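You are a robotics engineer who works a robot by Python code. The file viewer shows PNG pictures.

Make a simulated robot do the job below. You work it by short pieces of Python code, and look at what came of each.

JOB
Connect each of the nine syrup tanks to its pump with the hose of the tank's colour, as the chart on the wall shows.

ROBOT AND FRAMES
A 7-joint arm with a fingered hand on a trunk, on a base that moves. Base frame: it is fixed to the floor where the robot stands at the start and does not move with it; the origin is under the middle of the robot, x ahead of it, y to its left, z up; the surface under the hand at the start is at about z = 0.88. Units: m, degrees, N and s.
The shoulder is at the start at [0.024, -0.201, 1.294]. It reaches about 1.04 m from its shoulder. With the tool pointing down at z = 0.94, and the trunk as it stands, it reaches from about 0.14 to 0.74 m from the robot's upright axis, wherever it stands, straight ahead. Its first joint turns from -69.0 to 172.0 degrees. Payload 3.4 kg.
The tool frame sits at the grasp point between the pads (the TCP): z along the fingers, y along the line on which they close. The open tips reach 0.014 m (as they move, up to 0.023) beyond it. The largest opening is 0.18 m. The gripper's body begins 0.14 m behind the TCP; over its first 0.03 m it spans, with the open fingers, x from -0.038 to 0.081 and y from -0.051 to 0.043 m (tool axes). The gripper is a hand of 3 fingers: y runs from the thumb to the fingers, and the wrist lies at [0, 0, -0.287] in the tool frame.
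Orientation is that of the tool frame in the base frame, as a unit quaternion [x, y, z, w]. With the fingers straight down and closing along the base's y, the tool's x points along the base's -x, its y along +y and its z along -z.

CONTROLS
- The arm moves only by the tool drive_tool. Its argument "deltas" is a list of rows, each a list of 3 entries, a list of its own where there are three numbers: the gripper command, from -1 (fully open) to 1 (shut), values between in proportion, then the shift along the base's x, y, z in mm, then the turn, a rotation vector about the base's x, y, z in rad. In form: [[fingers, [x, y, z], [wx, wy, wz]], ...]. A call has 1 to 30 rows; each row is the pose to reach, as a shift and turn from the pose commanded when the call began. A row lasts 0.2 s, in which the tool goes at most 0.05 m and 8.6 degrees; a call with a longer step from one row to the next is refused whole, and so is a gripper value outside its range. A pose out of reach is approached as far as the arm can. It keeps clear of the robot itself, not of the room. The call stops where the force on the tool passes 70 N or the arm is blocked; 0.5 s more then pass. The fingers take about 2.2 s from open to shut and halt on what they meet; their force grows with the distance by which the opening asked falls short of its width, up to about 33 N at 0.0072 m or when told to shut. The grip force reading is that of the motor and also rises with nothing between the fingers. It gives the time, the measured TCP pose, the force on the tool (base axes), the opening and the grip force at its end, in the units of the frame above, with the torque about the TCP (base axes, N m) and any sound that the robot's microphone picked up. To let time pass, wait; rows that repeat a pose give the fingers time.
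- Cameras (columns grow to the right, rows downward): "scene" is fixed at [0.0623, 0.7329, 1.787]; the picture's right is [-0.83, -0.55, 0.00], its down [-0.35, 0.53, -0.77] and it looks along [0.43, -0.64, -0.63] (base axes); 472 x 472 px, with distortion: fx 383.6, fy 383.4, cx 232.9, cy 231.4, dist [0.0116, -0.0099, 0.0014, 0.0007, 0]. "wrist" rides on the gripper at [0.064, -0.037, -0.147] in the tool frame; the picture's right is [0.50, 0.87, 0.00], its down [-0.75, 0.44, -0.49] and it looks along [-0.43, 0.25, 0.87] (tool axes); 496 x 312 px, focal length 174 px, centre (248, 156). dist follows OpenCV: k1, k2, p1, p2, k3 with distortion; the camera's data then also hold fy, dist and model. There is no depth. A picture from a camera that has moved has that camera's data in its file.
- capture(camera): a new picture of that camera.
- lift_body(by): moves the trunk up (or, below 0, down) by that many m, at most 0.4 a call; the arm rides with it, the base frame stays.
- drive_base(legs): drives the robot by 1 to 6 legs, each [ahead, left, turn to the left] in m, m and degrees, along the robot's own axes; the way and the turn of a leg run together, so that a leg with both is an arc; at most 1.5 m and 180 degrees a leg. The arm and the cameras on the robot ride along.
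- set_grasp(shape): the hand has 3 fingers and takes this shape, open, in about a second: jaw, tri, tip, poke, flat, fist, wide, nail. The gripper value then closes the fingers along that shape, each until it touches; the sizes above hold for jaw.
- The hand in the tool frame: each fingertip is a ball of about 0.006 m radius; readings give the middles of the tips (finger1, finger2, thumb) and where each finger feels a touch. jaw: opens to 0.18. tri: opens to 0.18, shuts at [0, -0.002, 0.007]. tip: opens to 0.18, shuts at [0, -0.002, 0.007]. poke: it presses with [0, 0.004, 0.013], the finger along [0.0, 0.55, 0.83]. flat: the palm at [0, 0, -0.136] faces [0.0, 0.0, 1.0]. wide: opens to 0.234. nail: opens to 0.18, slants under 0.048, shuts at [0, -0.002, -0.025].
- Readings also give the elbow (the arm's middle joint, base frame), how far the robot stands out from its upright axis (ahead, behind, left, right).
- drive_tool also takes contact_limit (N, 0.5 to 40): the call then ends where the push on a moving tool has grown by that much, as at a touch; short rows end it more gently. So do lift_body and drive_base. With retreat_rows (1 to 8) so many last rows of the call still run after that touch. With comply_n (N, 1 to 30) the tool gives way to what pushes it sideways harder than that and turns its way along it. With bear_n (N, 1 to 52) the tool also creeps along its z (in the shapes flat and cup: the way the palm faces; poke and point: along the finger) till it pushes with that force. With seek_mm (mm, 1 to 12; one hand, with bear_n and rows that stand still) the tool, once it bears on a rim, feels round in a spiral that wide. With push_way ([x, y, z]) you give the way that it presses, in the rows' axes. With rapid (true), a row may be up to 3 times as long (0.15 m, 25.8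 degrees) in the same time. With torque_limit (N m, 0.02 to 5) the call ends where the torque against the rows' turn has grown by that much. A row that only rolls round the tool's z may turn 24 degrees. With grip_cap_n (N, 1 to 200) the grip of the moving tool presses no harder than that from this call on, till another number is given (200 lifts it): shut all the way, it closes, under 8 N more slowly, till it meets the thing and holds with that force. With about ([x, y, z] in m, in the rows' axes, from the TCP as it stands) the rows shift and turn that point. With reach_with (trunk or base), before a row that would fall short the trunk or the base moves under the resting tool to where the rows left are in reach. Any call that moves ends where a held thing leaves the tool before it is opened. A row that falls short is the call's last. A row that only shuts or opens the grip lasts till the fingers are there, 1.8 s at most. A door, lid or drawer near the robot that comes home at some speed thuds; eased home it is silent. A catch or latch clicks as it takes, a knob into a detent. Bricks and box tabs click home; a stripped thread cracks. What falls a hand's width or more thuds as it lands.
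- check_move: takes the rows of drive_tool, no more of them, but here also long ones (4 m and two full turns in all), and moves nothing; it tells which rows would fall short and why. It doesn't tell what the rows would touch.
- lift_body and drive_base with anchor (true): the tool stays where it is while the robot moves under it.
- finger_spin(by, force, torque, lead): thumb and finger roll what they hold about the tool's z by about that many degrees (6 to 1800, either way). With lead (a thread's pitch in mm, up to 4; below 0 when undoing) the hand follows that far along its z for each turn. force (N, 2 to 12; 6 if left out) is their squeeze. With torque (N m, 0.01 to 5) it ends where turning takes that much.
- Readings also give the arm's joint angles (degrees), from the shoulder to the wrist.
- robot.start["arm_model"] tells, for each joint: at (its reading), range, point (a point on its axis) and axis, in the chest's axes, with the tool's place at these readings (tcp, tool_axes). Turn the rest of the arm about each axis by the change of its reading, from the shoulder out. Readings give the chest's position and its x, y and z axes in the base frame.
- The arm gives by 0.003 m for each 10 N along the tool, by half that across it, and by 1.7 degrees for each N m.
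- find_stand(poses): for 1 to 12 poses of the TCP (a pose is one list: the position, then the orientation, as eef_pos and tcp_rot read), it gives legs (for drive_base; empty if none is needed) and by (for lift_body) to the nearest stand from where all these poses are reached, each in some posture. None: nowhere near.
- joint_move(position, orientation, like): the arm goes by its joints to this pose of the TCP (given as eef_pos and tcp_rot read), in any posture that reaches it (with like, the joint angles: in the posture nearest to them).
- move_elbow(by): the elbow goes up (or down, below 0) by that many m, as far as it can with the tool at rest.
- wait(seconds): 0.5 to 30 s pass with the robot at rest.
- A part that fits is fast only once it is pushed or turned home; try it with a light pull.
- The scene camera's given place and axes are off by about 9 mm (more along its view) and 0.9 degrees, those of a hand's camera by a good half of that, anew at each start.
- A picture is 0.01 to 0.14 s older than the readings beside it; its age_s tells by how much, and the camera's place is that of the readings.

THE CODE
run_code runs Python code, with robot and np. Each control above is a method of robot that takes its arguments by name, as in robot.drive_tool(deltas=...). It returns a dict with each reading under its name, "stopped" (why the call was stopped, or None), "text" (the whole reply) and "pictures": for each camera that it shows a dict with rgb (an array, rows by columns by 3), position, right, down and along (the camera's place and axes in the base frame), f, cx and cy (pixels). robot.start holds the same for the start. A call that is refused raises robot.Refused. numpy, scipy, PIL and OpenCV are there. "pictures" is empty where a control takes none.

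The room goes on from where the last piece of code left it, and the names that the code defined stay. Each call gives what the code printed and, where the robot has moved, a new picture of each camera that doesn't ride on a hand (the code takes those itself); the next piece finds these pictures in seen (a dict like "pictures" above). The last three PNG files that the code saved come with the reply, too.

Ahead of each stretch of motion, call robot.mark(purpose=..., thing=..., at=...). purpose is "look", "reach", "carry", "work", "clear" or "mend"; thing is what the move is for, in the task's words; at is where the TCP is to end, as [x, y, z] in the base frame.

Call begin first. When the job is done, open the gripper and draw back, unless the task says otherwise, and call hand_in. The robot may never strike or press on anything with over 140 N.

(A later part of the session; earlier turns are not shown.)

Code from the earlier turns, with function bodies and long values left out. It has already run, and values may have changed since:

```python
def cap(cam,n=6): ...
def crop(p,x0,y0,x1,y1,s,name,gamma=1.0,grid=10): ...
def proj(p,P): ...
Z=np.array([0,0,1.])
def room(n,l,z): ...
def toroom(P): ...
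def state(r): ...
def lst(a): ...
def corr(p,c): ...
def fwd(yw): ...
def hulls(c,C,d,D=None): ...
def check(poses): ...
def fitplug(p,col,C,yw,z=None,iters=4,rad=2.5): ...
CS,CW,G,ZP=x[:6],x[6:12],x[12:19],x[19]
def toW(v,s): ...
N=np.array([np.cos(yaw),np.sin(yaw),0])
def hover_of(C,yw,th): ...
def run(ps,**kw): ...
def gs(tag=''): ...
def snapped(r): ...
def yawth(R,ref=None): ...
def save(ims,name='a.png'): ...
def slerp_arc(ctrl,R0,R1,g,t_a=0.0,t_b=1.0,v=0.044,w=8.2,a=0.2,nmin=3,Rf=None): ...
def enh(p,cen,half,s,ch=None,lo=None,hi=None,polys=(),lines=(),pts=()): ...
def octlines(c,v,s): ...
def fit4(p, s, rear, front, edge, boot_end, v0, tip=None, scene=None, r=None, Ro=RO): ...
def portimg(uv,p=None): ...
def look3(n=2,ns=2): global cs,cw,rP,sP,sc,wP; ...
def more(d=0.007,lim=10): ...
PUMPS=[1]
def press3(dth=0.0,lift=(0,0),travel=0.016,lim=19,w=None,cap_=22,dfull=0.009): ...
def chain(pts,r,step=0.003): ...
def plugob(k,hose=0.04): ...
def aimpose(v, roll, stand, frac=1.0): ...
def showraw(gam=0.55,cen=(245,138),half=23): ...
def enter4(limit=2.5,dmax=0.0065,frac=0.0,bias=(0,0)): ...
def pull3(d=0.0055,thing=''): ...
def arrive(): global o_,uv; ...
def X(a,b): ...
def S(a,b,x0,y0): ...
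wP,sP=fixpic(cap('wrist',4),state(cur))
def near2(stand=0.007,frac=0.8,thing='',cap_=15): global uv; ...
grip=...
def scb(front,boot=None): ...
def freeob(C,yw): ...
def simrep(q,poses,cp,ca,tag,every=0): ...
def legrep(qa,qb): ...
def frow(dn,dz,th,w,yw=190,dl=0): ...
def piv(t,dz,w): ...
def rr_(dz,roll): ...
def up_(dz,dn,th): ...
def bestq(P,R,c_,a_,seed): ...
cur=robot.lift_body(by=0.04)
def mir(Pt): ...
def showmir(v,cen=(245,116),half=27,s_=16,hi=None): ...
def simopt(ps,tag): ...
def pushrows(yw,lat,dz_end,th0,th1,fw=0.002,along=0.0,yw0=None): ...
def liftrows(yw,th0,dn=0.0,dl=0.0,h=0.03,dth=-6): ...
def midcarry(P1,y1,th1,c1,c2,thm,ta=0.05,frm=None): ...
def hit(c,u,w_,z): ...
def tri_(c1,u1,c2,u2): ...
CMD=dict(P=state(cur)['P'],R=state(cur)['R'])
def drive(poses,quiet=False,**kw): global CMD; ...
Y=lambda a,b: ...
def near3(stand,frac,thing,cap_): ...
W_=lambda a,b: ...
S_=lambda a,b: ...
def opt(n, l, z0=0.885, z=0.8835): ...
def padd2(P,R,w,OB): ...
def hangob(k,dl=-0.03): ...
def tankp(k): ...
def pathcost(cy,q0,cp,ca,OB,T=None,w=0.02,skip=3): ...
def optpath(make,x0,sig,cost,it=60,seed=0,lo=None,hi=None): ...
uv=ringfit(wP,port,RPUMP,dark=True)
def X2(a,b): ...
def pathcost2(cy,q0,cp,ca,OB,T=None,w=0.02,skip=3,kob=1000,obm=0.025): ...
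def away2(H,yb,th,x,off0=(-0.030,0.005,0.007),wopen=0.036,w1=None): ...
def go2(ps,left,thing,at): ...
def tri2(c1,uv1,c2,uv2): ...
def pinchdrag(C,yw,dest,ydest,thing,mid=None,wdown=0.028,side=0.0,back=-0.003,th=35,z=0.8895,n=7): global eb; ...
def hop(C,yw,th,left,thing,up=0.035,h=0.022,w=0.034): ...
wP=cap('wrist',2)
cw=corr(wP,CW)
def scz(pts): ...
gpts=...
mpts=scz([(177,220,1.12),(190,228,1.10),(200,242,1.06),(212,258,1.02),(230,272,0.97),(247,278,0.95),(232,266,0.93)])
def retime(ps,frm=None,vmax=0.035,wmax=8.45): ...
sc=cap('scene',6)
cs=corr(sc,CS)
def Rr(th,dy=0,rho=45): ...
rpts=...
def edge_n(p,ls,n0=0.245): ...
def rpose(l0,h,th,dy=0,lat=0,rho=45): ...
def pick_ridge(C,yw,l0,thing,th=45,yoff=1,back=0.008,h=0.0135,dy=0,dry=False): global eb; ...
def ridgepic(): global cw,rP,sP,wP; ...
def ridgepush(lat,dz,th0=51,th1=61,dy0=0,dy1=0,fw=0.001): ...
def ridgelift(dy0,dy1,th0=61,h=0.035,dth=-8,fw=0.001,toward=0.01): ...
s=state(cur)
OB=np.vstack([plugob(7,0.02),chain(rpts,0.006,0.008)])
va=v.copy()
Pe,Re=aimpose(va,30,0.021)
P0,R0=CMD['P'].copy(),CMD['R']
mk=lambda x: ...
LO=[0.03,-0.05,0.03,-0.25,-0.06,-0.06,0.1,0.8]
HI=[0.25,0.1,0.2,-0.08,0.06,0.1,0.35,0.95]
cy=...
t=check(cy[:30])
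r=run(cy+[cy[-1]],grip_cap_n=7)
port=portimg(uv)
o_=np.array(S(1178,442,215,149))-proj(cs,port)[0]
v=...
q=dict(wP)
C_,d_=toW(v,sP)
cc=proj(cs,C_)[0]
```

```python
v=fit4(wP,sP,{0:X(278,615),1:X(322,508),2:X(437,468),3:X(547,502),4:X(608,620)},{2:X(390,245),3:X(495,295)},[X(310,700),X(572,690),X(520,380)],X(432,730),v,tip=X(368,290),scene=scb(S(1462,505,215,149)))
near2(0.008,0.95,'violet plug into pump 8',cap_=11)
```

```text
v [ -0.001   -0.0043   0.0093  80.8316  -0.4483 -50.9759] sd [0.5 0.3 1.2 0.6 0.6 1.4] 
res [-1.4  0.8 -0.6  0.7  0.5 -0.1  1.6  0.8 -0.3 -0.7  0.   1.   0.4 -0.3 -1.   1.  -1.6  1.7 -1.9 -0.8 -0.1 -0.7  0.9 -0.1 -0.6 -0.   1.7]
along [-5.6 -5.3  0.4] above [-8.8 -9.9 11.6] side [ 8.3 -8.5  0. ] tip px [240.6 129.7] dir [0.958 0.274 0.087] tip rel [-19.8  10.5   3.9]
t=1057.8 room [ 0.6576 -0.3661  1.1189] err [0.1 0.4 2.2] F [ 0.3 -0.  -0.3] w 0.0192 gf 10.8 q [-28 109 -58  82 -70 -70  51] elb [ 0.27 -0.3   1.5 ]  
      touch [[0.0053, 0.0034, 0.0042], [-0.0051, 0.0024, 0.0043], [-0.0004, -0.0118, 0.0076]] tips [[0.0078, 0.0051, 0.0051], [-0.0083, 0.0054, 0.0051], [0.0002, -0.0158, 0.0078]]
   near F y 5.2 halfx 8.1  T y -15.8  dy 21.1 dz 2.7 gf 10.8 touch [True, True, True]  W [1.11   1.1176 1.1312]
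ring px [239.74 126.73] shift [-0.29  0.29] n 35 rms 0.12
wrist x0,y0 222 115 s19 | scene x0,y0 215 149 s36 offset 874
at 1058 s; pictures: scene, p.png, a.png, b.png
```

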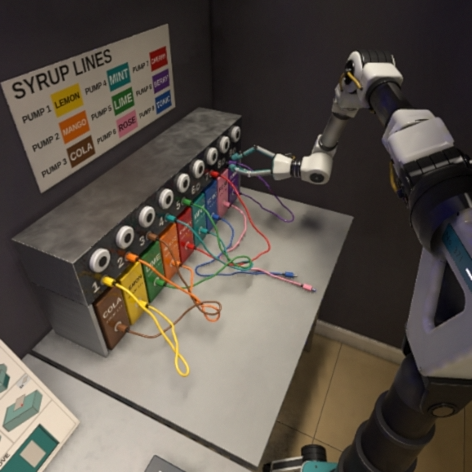

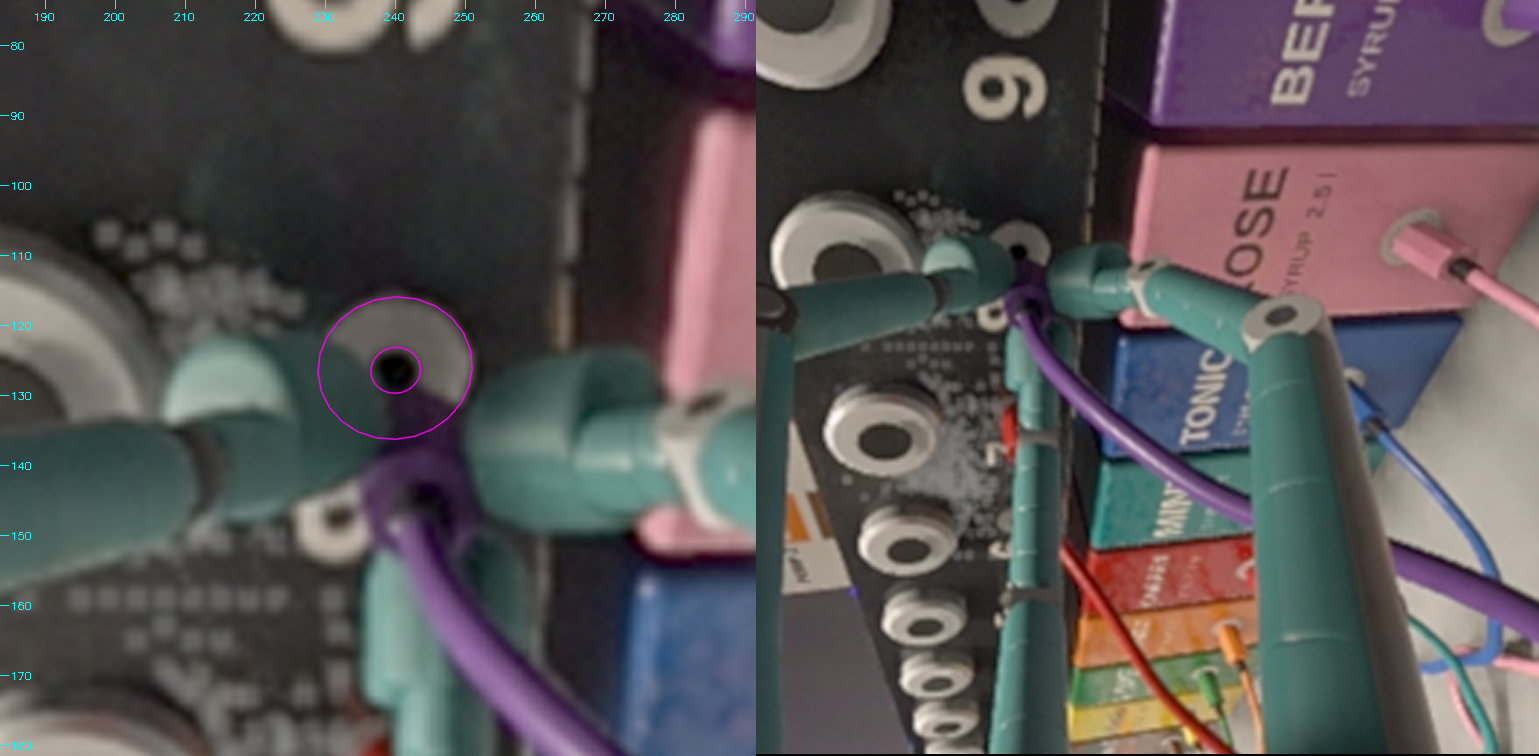

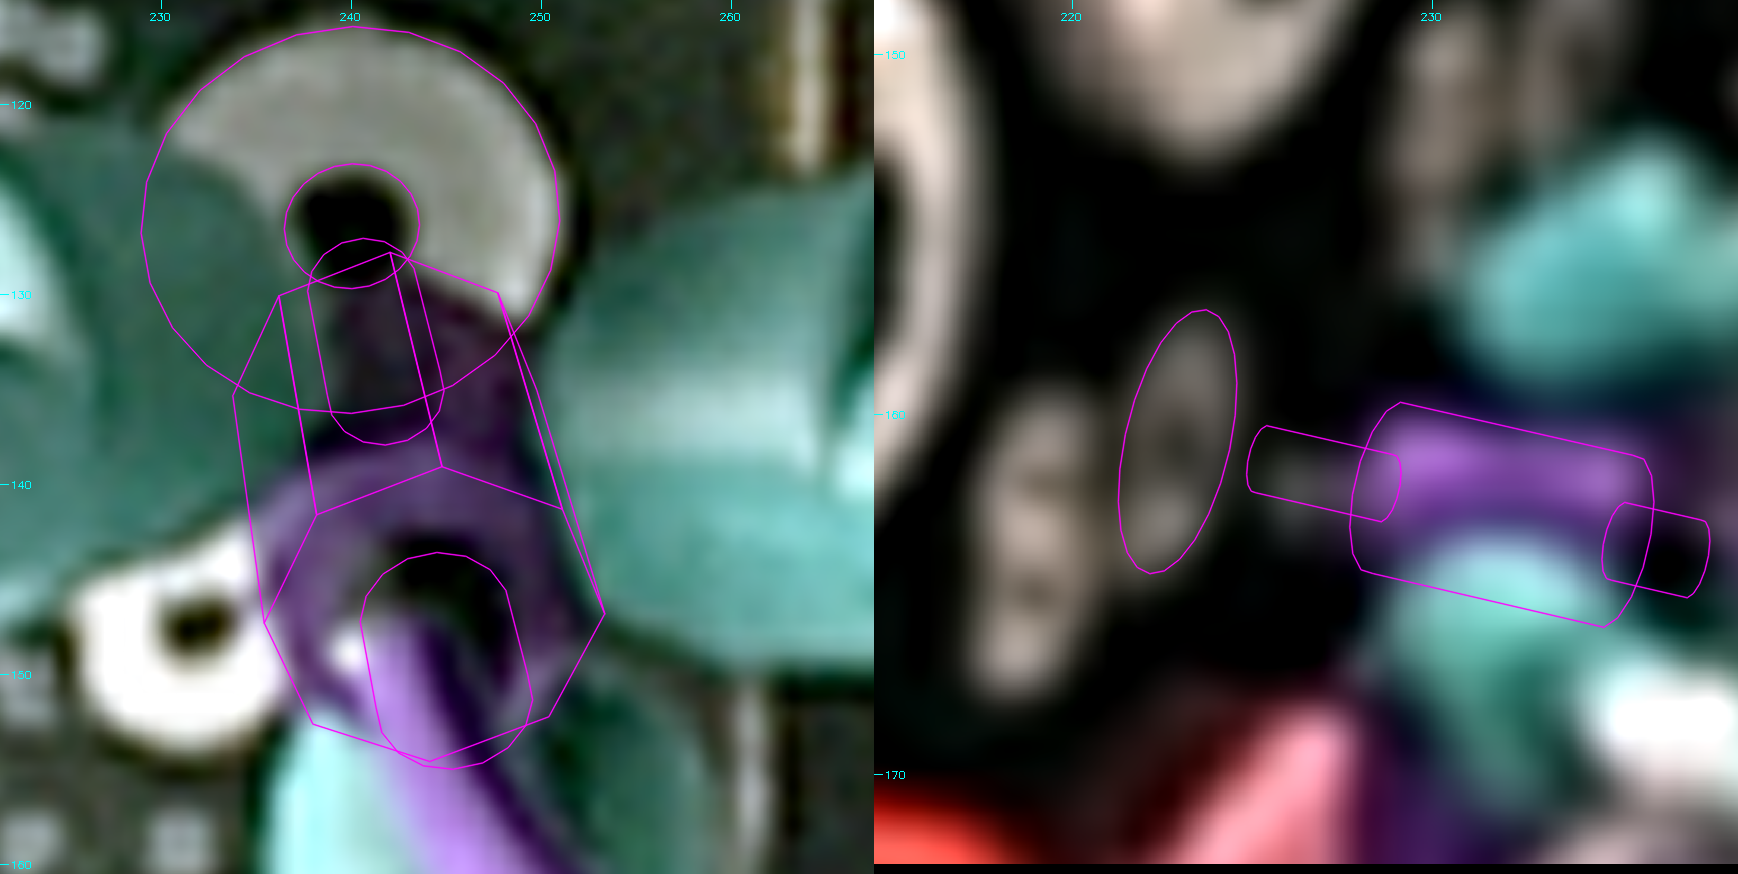

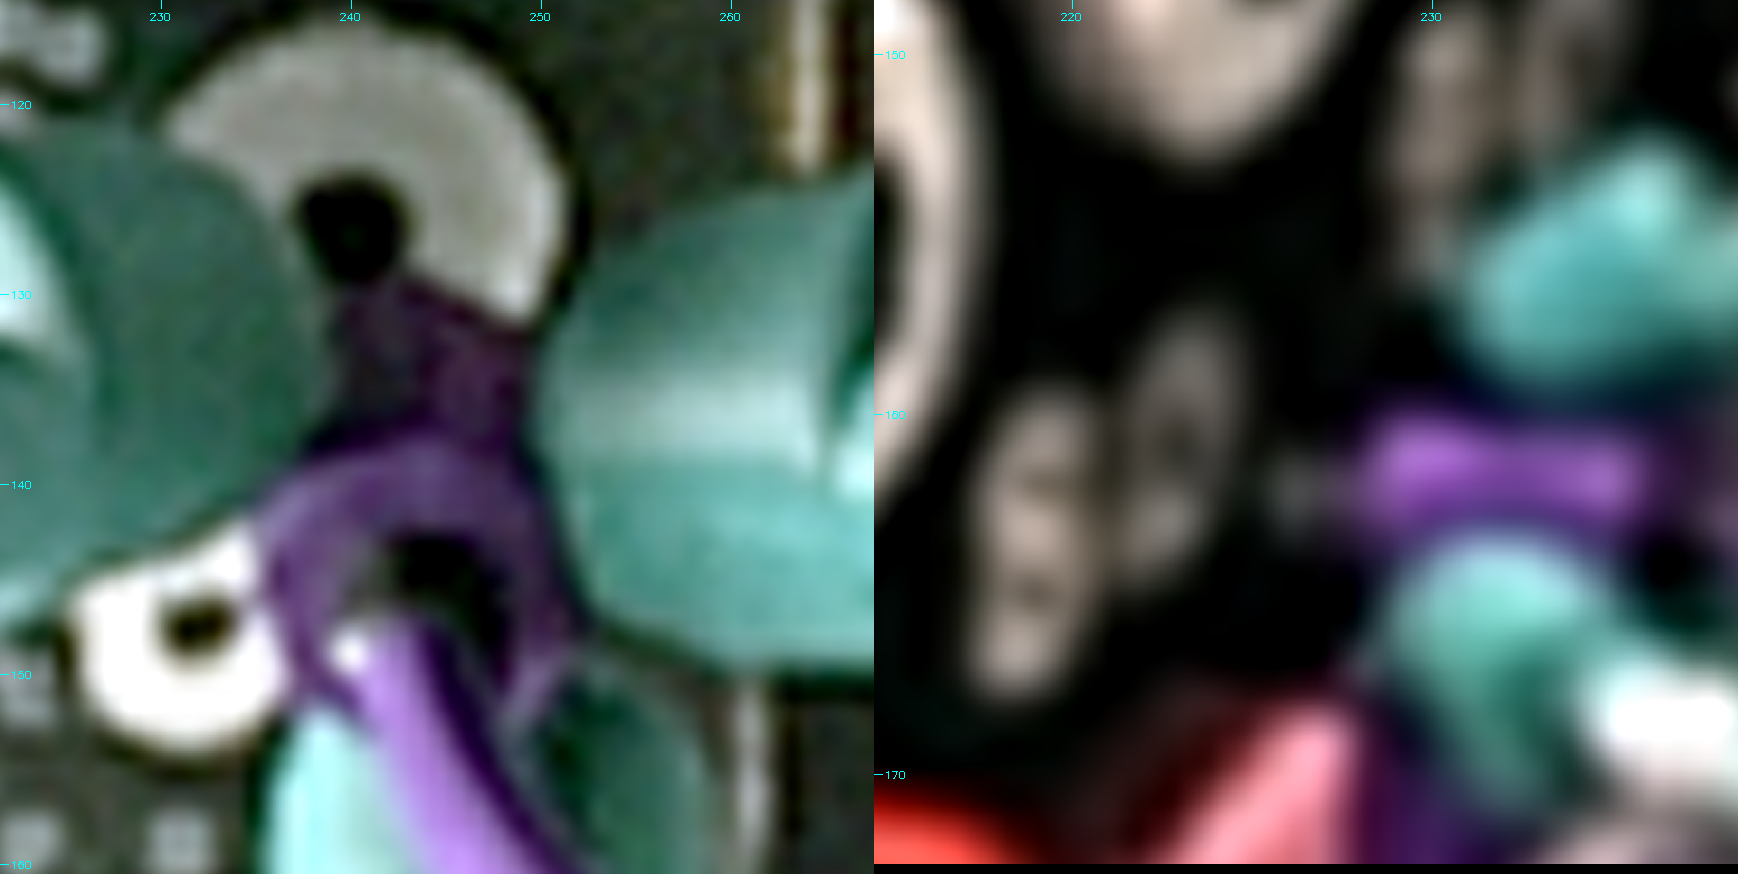

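```python
port=portimg(uv);print(toroom(port))
o_=np.array(S(1178,447,215,149))-proj(cs,port)[0]
v=fit4(wP,sP,{0:X(255,560),1:X(305,465),2:X(432,430),3:X(542,482),4:X(585,615)},{2:X(405,275),3:X(525,325)},[X(285,670),X(545,700),X(538,400)],X(412,685),v,scene=scb(S(1372,492,215,149),S(1668,565,215,149)))
w4=cap('wrist',4);sc=cap('scene',6);wP['rgb']=w4['rgb'];showraw(gam=0.45)
```

```text
[ 0.7017 -0.3659  1.1215]
v [ -0.0014  -0.0042   0.0099  87.5346  -4.6522 -47.0341] sd [0.4 0.3 1.  0.8 0.8 1.4] 
res [-0.8  2.1  0.3  0.5  0.4  0.2  1.2  0.8  0.3 -1.   1.2 -0.2 -1.   0.1 -0.7  1.5 -0.2  1.1 -1.9  0.2  1.  -0.6 -1.5 -0.5 -0.6 -0.2  2.2]
along [-5.8 -4.5 -1.6] above [-9.1 -9.4 11.7] side [ 7.5 -8.5  0.2] tip px [242.  132.3] dir [ 0.989  0.132 -0.067] tip rel [-8.7  3.  -1.8]
wrist x0,y0 222 115 s19 | scene x0,y0 215 149 s36 offset 874
at 1062 s; pictures: a.png, b.png
```

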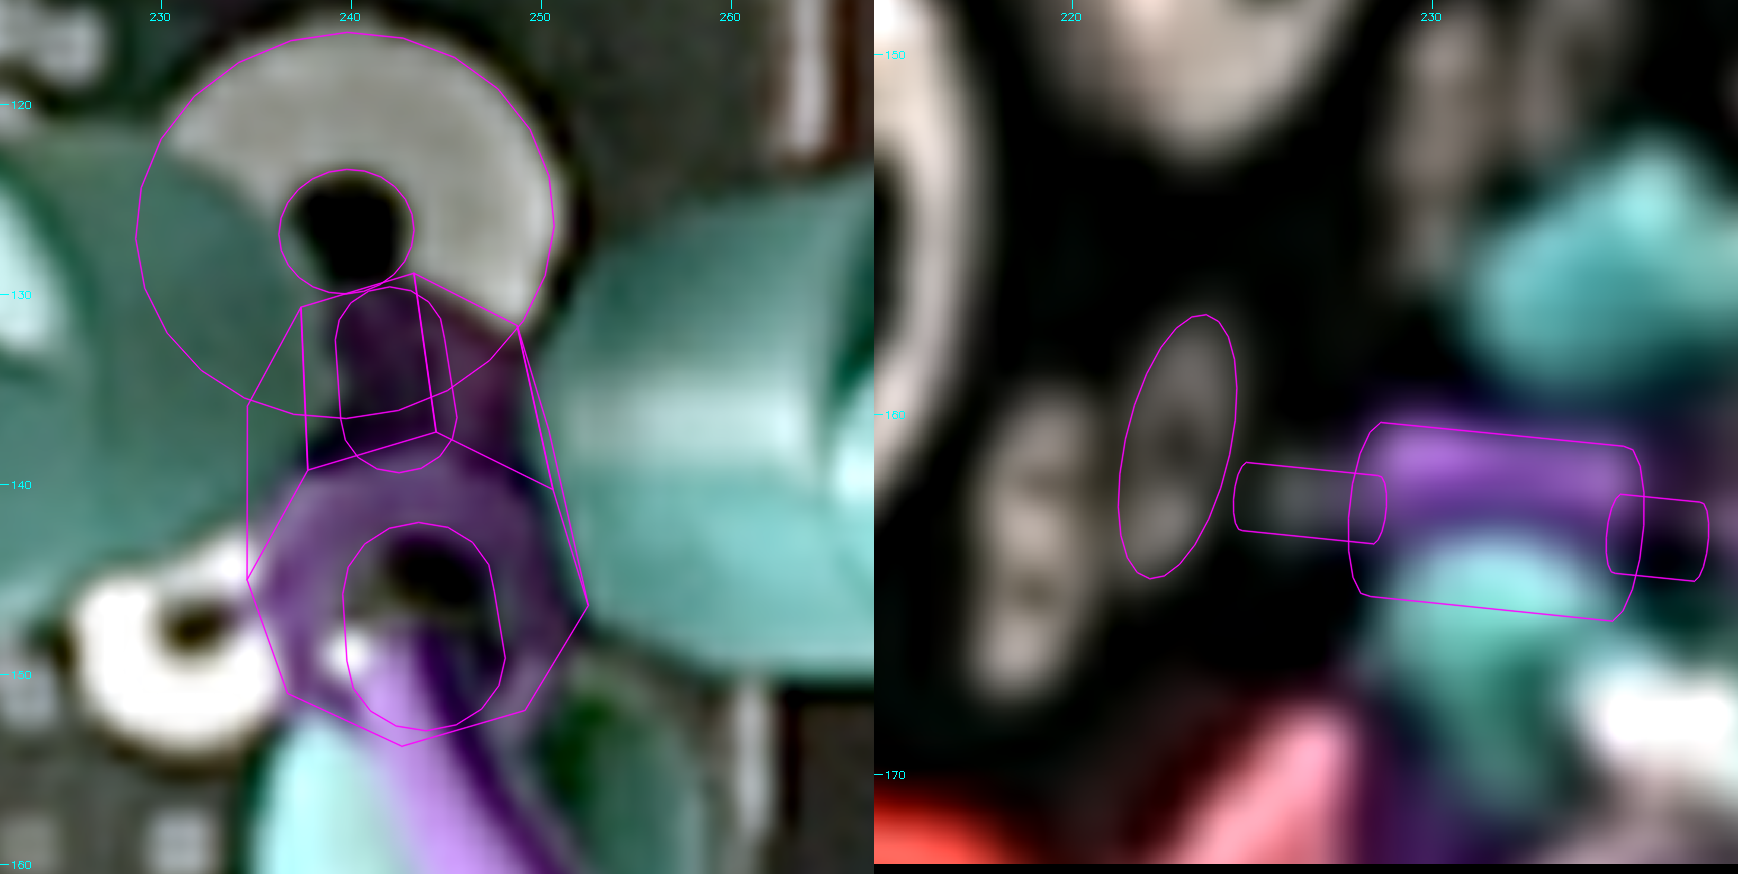

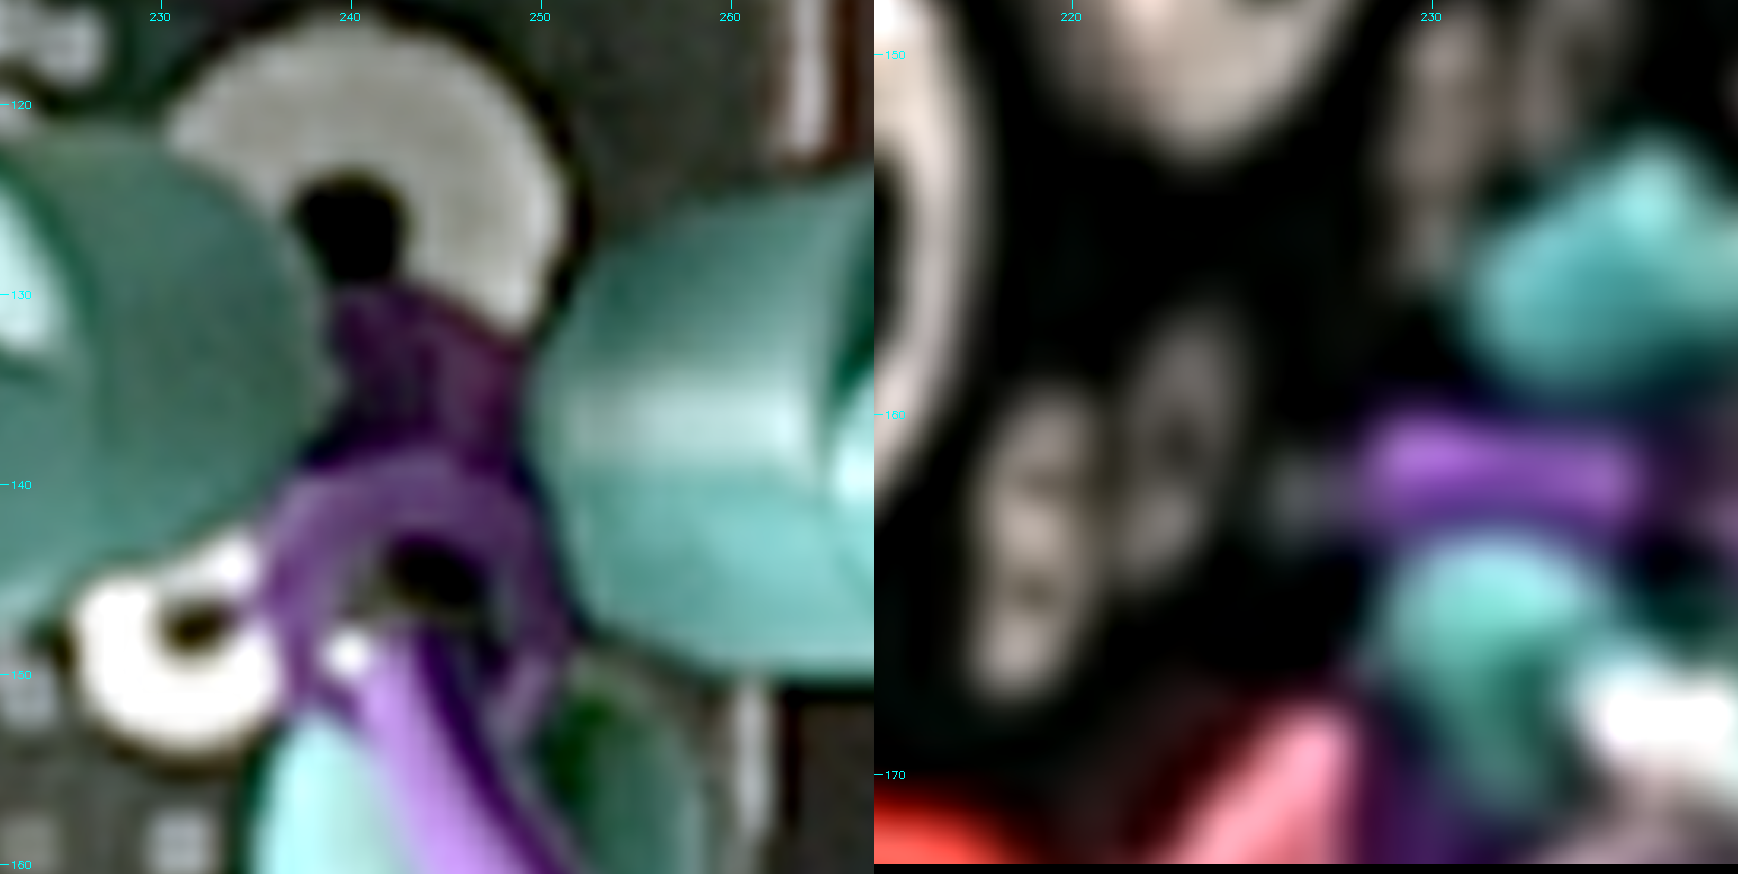

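```python
v=fit4(wP,sP,{0:X(255,570),1:X(305,475),2:X(428,440),3:X(538,490),4:X(582,622)},{2:X(405,284),3:X(525,335)},[X(285,680),X(545,705),X(536,410)],X(410,692),v,scene=scb(S(1372,495,215,149),S(1668,565,215,149)))
robot.mark(purpose='work',thing='violet plug into pump 8',at=lst(CMD['P']+0.022*N))
dep=enter4(frac=0.6)
look3(1,2)
```

```text
v [ -0.0018  -0.004    0.0097  87.8028  -4.8254 -47.2693] sd [0.4 0.3 1.  0.8 0.8 1.4] 
res [-1.   2.   0.1  0.4  0.6  0.1  1.4  0.8  0.5 -0.9  1.  -0.2 -1.1 -0.  -0.8  1.4 -0.4  1.1 -1.8  0.2  0.9 -0.5 -1.4 -0.1 -0.5 -0.2  2.2]
along [-5.6 -4.3 -1.5] above [-9.  -9.3 11.8] side [ 7.9 -8.1  0.6] tip px [242.  132.9] dir [ 0.988  0.137 -0.069] tip rel [-8.9  3.6 -1.8]
t=1064.3 room [ 0.6695 -0.3677  1.1175] err [-1.6 -0.8 -0.4] F [-0.6  0.4  0.1] w 0.0205 gf 10.8 q [-26 106 -56  83 -65 -68  45] elb [ 0.27 -0.31  1.49] STOP stopped in row 5: the force on the tool changed by as much as was asked; th 
      touch [[0.0042, 0.0016, 0.0043], [-0.0062, 0.0028, 0.0045], [-0.0005, -0.0123, 0.0062]] tips [[0.0078, 0.0051, 0.0051], [-0.009, 0.0066, 0.0052], [0.0002, -0.0158, 0.0078]]
in [ 3.8 -0.8 -1.3]
   entered F y 5.8 halfx 8.4  T y -15.8  dy 21.6 dz 2.6 gf 10.8 touch [True, True, True]  W [1.1087 1.1157 1.1303]
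at 1064 s; pictures: scene, p.png, a.png
```

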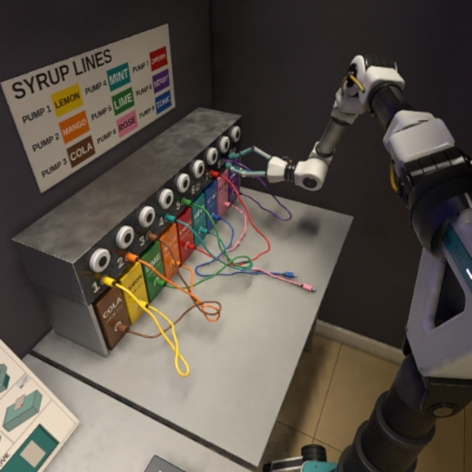

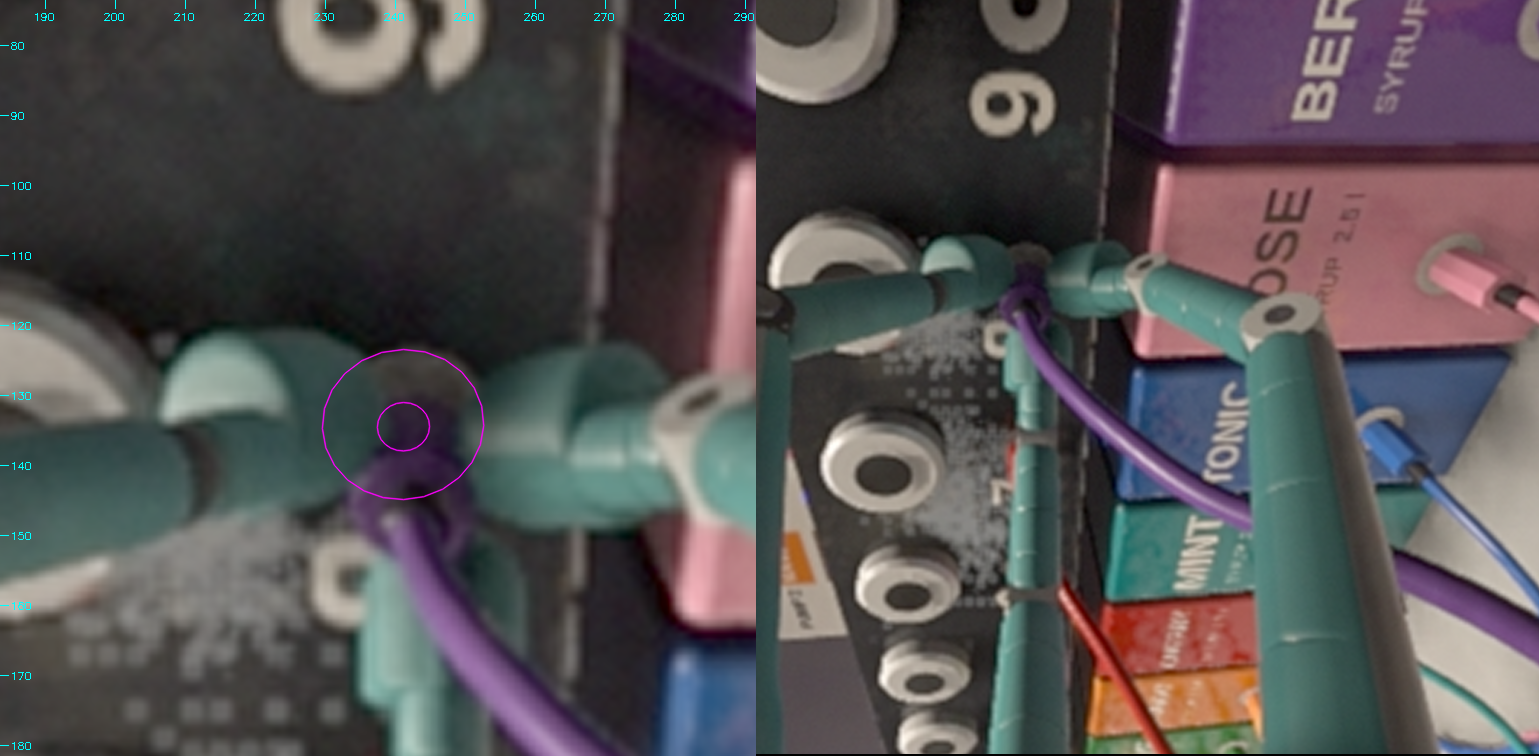

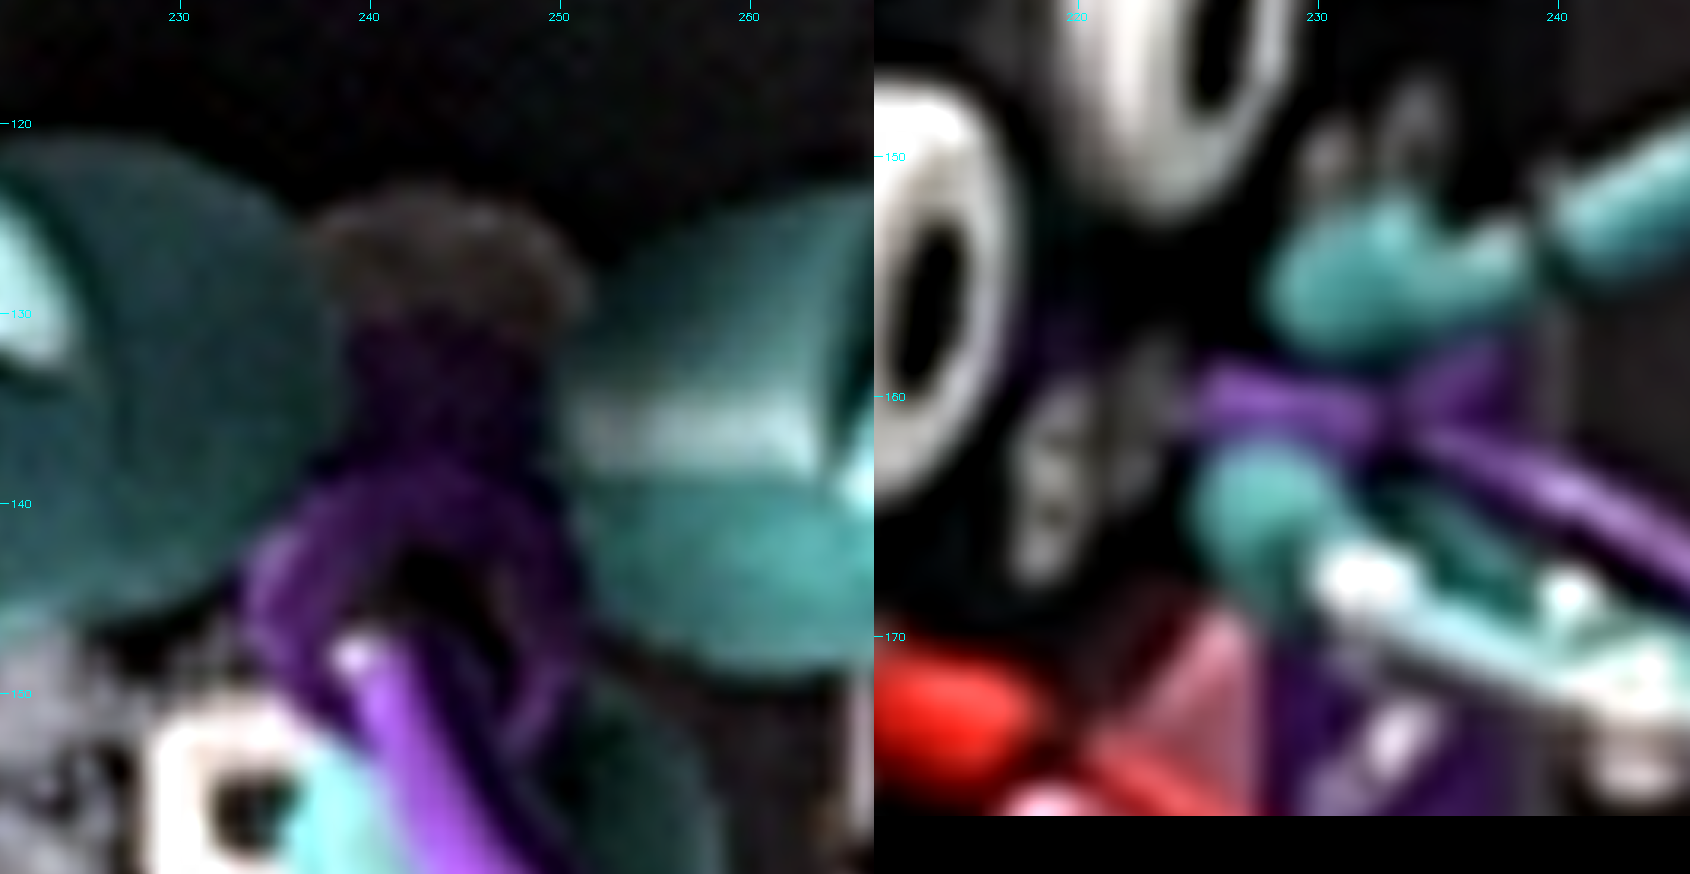

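```python
def home2(thing,lift=(0,0),d=0.0072):
    robot.mark(purpose='work',thing=thing+', pressed home',at=lst(CMD['P']+0.010*N))
    r=press3(dth=0,lift=lift,travel=0.021,lim=21,w=0.004,cap_=19);sn=snapped(r)
    if not sn and r.get('touch') and all(u is not None for u in r['touch']):
        r=more();sn=snapped(r)
    if sn: pull3(d=d,thing=thing);gs('pulled')
    look3(1,2);print(sn);return sn
sn=home2('violet plug in pump 8',lift=(0.0008,0))
```

```text
clear [[0.0159, 0.0175], [0.0136, 0.0161], [0.0106, 0.0142], [0.0076, 0.0126], [0.0046, 0.0108]]
t=1066.5 room [ 0.683  -0.3662  1.1187] err [-9.2 -0.   0.8] F [-14.6   1.9   0. ] w 0.0216 gf 19.2 q [-26 105 -53  81 -66 -65  45] elb [ 0.27 -0.31  1.48]  HEARD snap
      touch [[0.0053, 0.0042, 0.0037], [-0.0049, 0.0046, 0.0033], [0.0002, -0.0109, 0.0051]] tips [[0.0064, 0.0071, 0.0045], [-0.008, 0.0072, 0.0048], [-0.0001, -0.0141, 0.0045]]
fingers went [13.5  1.6  1.2] snap
   pressed F y 7.2 halfx 7.2  T y -14.1  dy 21.2 dz -0.2 gf 19.2 touch [True, True, True]  W [1.109  1.116  1.1305]
pull: F [ 7.6  0.2 -0.1] went back mm 0.8 None None
   pulled F y 6.5 halfx 7.7  T y -14.1  dy 20.6 dz -0.6 gf 18.8 touch [True, True, True]  W [1.1095 1.1159 1.1304]
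True
at 1068 s; pictures: scene, p.png, a.png
```

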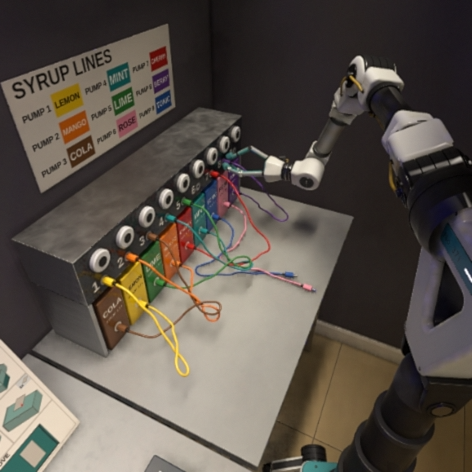

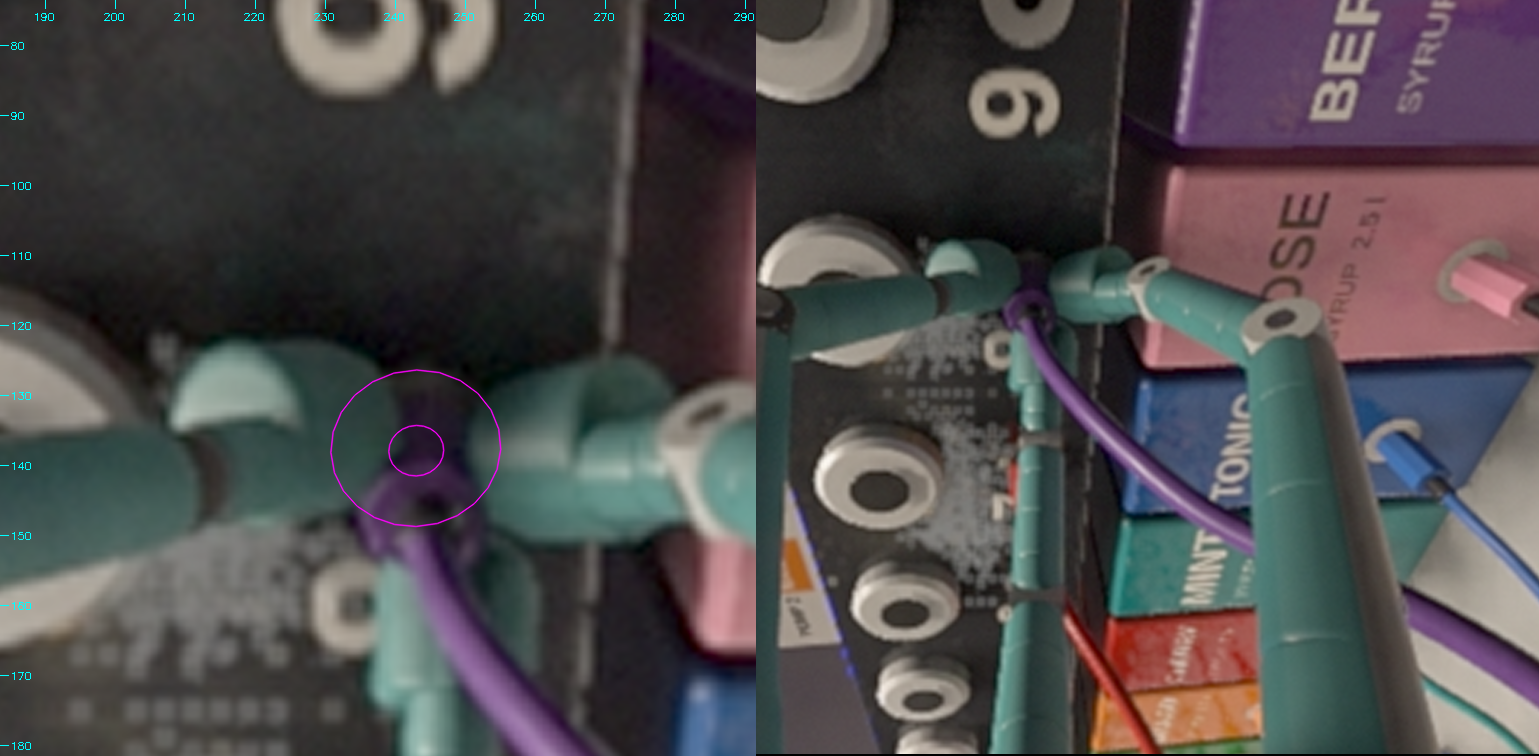

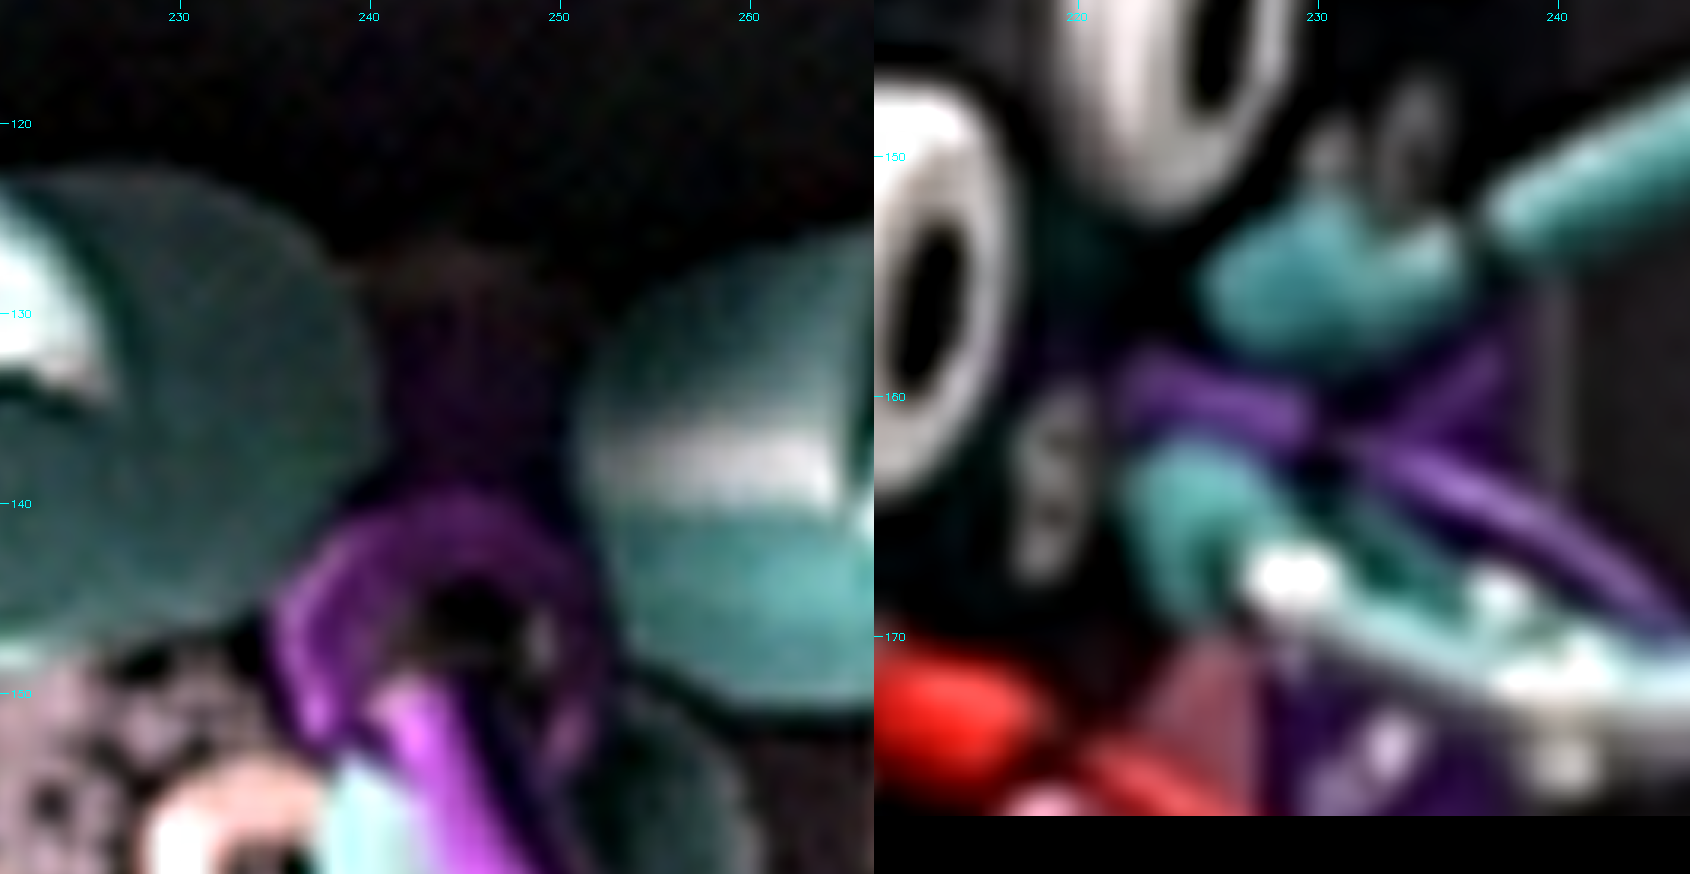

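```python
PUMPS.append(8)
sc=cap('scene',6);cs=corr(sc,CS)
save([crop(sc,175,145,345,310,8,None,0.8,grid=10)],'a.png')
for col,c0,y0 in(('b',room(0.368,-0.162,0.888),215),('p',room(0.296,-0.136,0.888),186)):
    a=fitplug(sc,col,c0,y0);print(col,toroom(a[0]),a[1:3])
vpts=scz([(233,162,1.12),(245,168,1.10),(258,182,1.06),(275,202,1.0),(288,215,0.96),(280,220,0.94),(262,208,0.93)])
print([toroom(p).round(2).tolist() for p in vpts])
OBh=np.vstack([plugob(5,0.02),plugob(7,0.02),chain(mpts,0.008,0.008),chain(gpts,0.008,0.008),chain(rpts,0.006,0.008),chain(vpts[1:],0.006,0.008)])
Cb=room(0.368,-0.162,0.888);H,RH=hover_of(Cb,213,34);H=H-0.010*Z+0.014*fwd(213)
s=state(cur)
mk=lambda x:away2(H,213,34,x,off0=(-0.030,-0.004,0.008),w1=0.04)
LO2=[-0.25,-0.05,0.02,-0.1,-0.25,0.05,20,8,0.05,0.42];HI2=[-0.03,0.05,0.18,0.3,0.1,0.3,70,55,0.38,0.8]
ps,xa=optpath(mk,[-0.08,0.0,0.08,0.05,-0.08,0.18,45,25,0.26,0.58],[0.03]*6+[5,5,0.05,0.05],lambda p:pathcost2(p[3:],s['q'],s['cp'],s['ca'],OBh,None,w=0.04,skip=5,obm=0.025),it=80,lo=LO2,hi=HI2)
ps2=ps[:1]+retime(ps[1:],frm=ps[0]);print(len(ps),len(ps2),check(ps2[:30])[:100])
print([(toroom(P).round(2).tolist(),np.round(yawth(R,280)).tolist()) for P,R,g in ps2[::3]])
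simrep(s['q'],ps2,s['cp'],s['ca'],'away',every=4)
```

```text
b [ 0.3691 -0.1619  0.8881] (np.float64(205.72881009039958), 15)
p [ 0.2997 -0.1336  0.8881] (np.float64(161.50360923676126), 19)
[[0.67, -0.38, 1.12], [0.63, -0.39, 1.1], [0.57, -0.38, 1.06], [0.5, -0.38, 1.0], [0.45, -0.37, 0.96], [0.47, -0.36, 0.94], [0.56, -0.41, 0.93]]
[-0.03, 0.05, 0.075, -0.024, -0.092, 0.248, 59.136, 24.731, 0.282, 0.545] 14.92 {'n': 27, 'err': np.float64(0.0), 'mg': 6, 'cl': array([0.063, 0.043, 0.086, 0.262]), 'ob': np.float64(0.008), 'ez': np.float64(1.3), 'ln': np.float64(0.49), 'dT': 0, 'q': array([   4.,   75.,  -31.,  114.,   80., -102.,   29.]), 'iob': 26}
30 26 every row is in reach
fingertips at the last pose, as now bent (base frame): [[0.39, -0.095, 0.921],
[([0.68, -0.37, 1.12], [366.0, 84.0]), ([0.65, -0.37, 1.13], [361.0, 80.0]), ([0.62, -0.34, 1.16], [340.0, 64.0]), ([0.56, -0.32, 1.16], [319.0, 52.0]), ([0.51, -0.29, 1.15], [301.0, 36.0]), ([0.45, -0.26, 1.12], [281.0, 25.0]), ([0.4, -0.22, 1.07], [257.0, 25.0]), ([0.37, -0.19, 1.0], [233.0, 29.0]), ([0.37, -0.16, 0.93], [215.0, 33.0])]
away end [   9.   77.  -38.  114.   82. -100.   30.] elb [ 0.26 -0.31  1.32] minmarg 6 maxerr 0.000 minelbz 1.32 maxstep 17
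[[ -24.  104.  -54.   80.  -68.  -65.   46.]
 [ -17.  117.  -66.  100.  -54.  -60.   34.]
 [ -15.  135.  -57.  129.   -2.  -50.   -2.]
 [  -2.  131.  -42.  137.   58.  -57.  -35.]
 [   7.  121.  -40.  138.   78.  -69.  -21.]
 [  -6.  103.  -29.  133.   82.  -82.   12.]
 [   5.   77.  -33.  115.   81. -101.   29.]]
at 1068 s; pictures: scene, a.png
```

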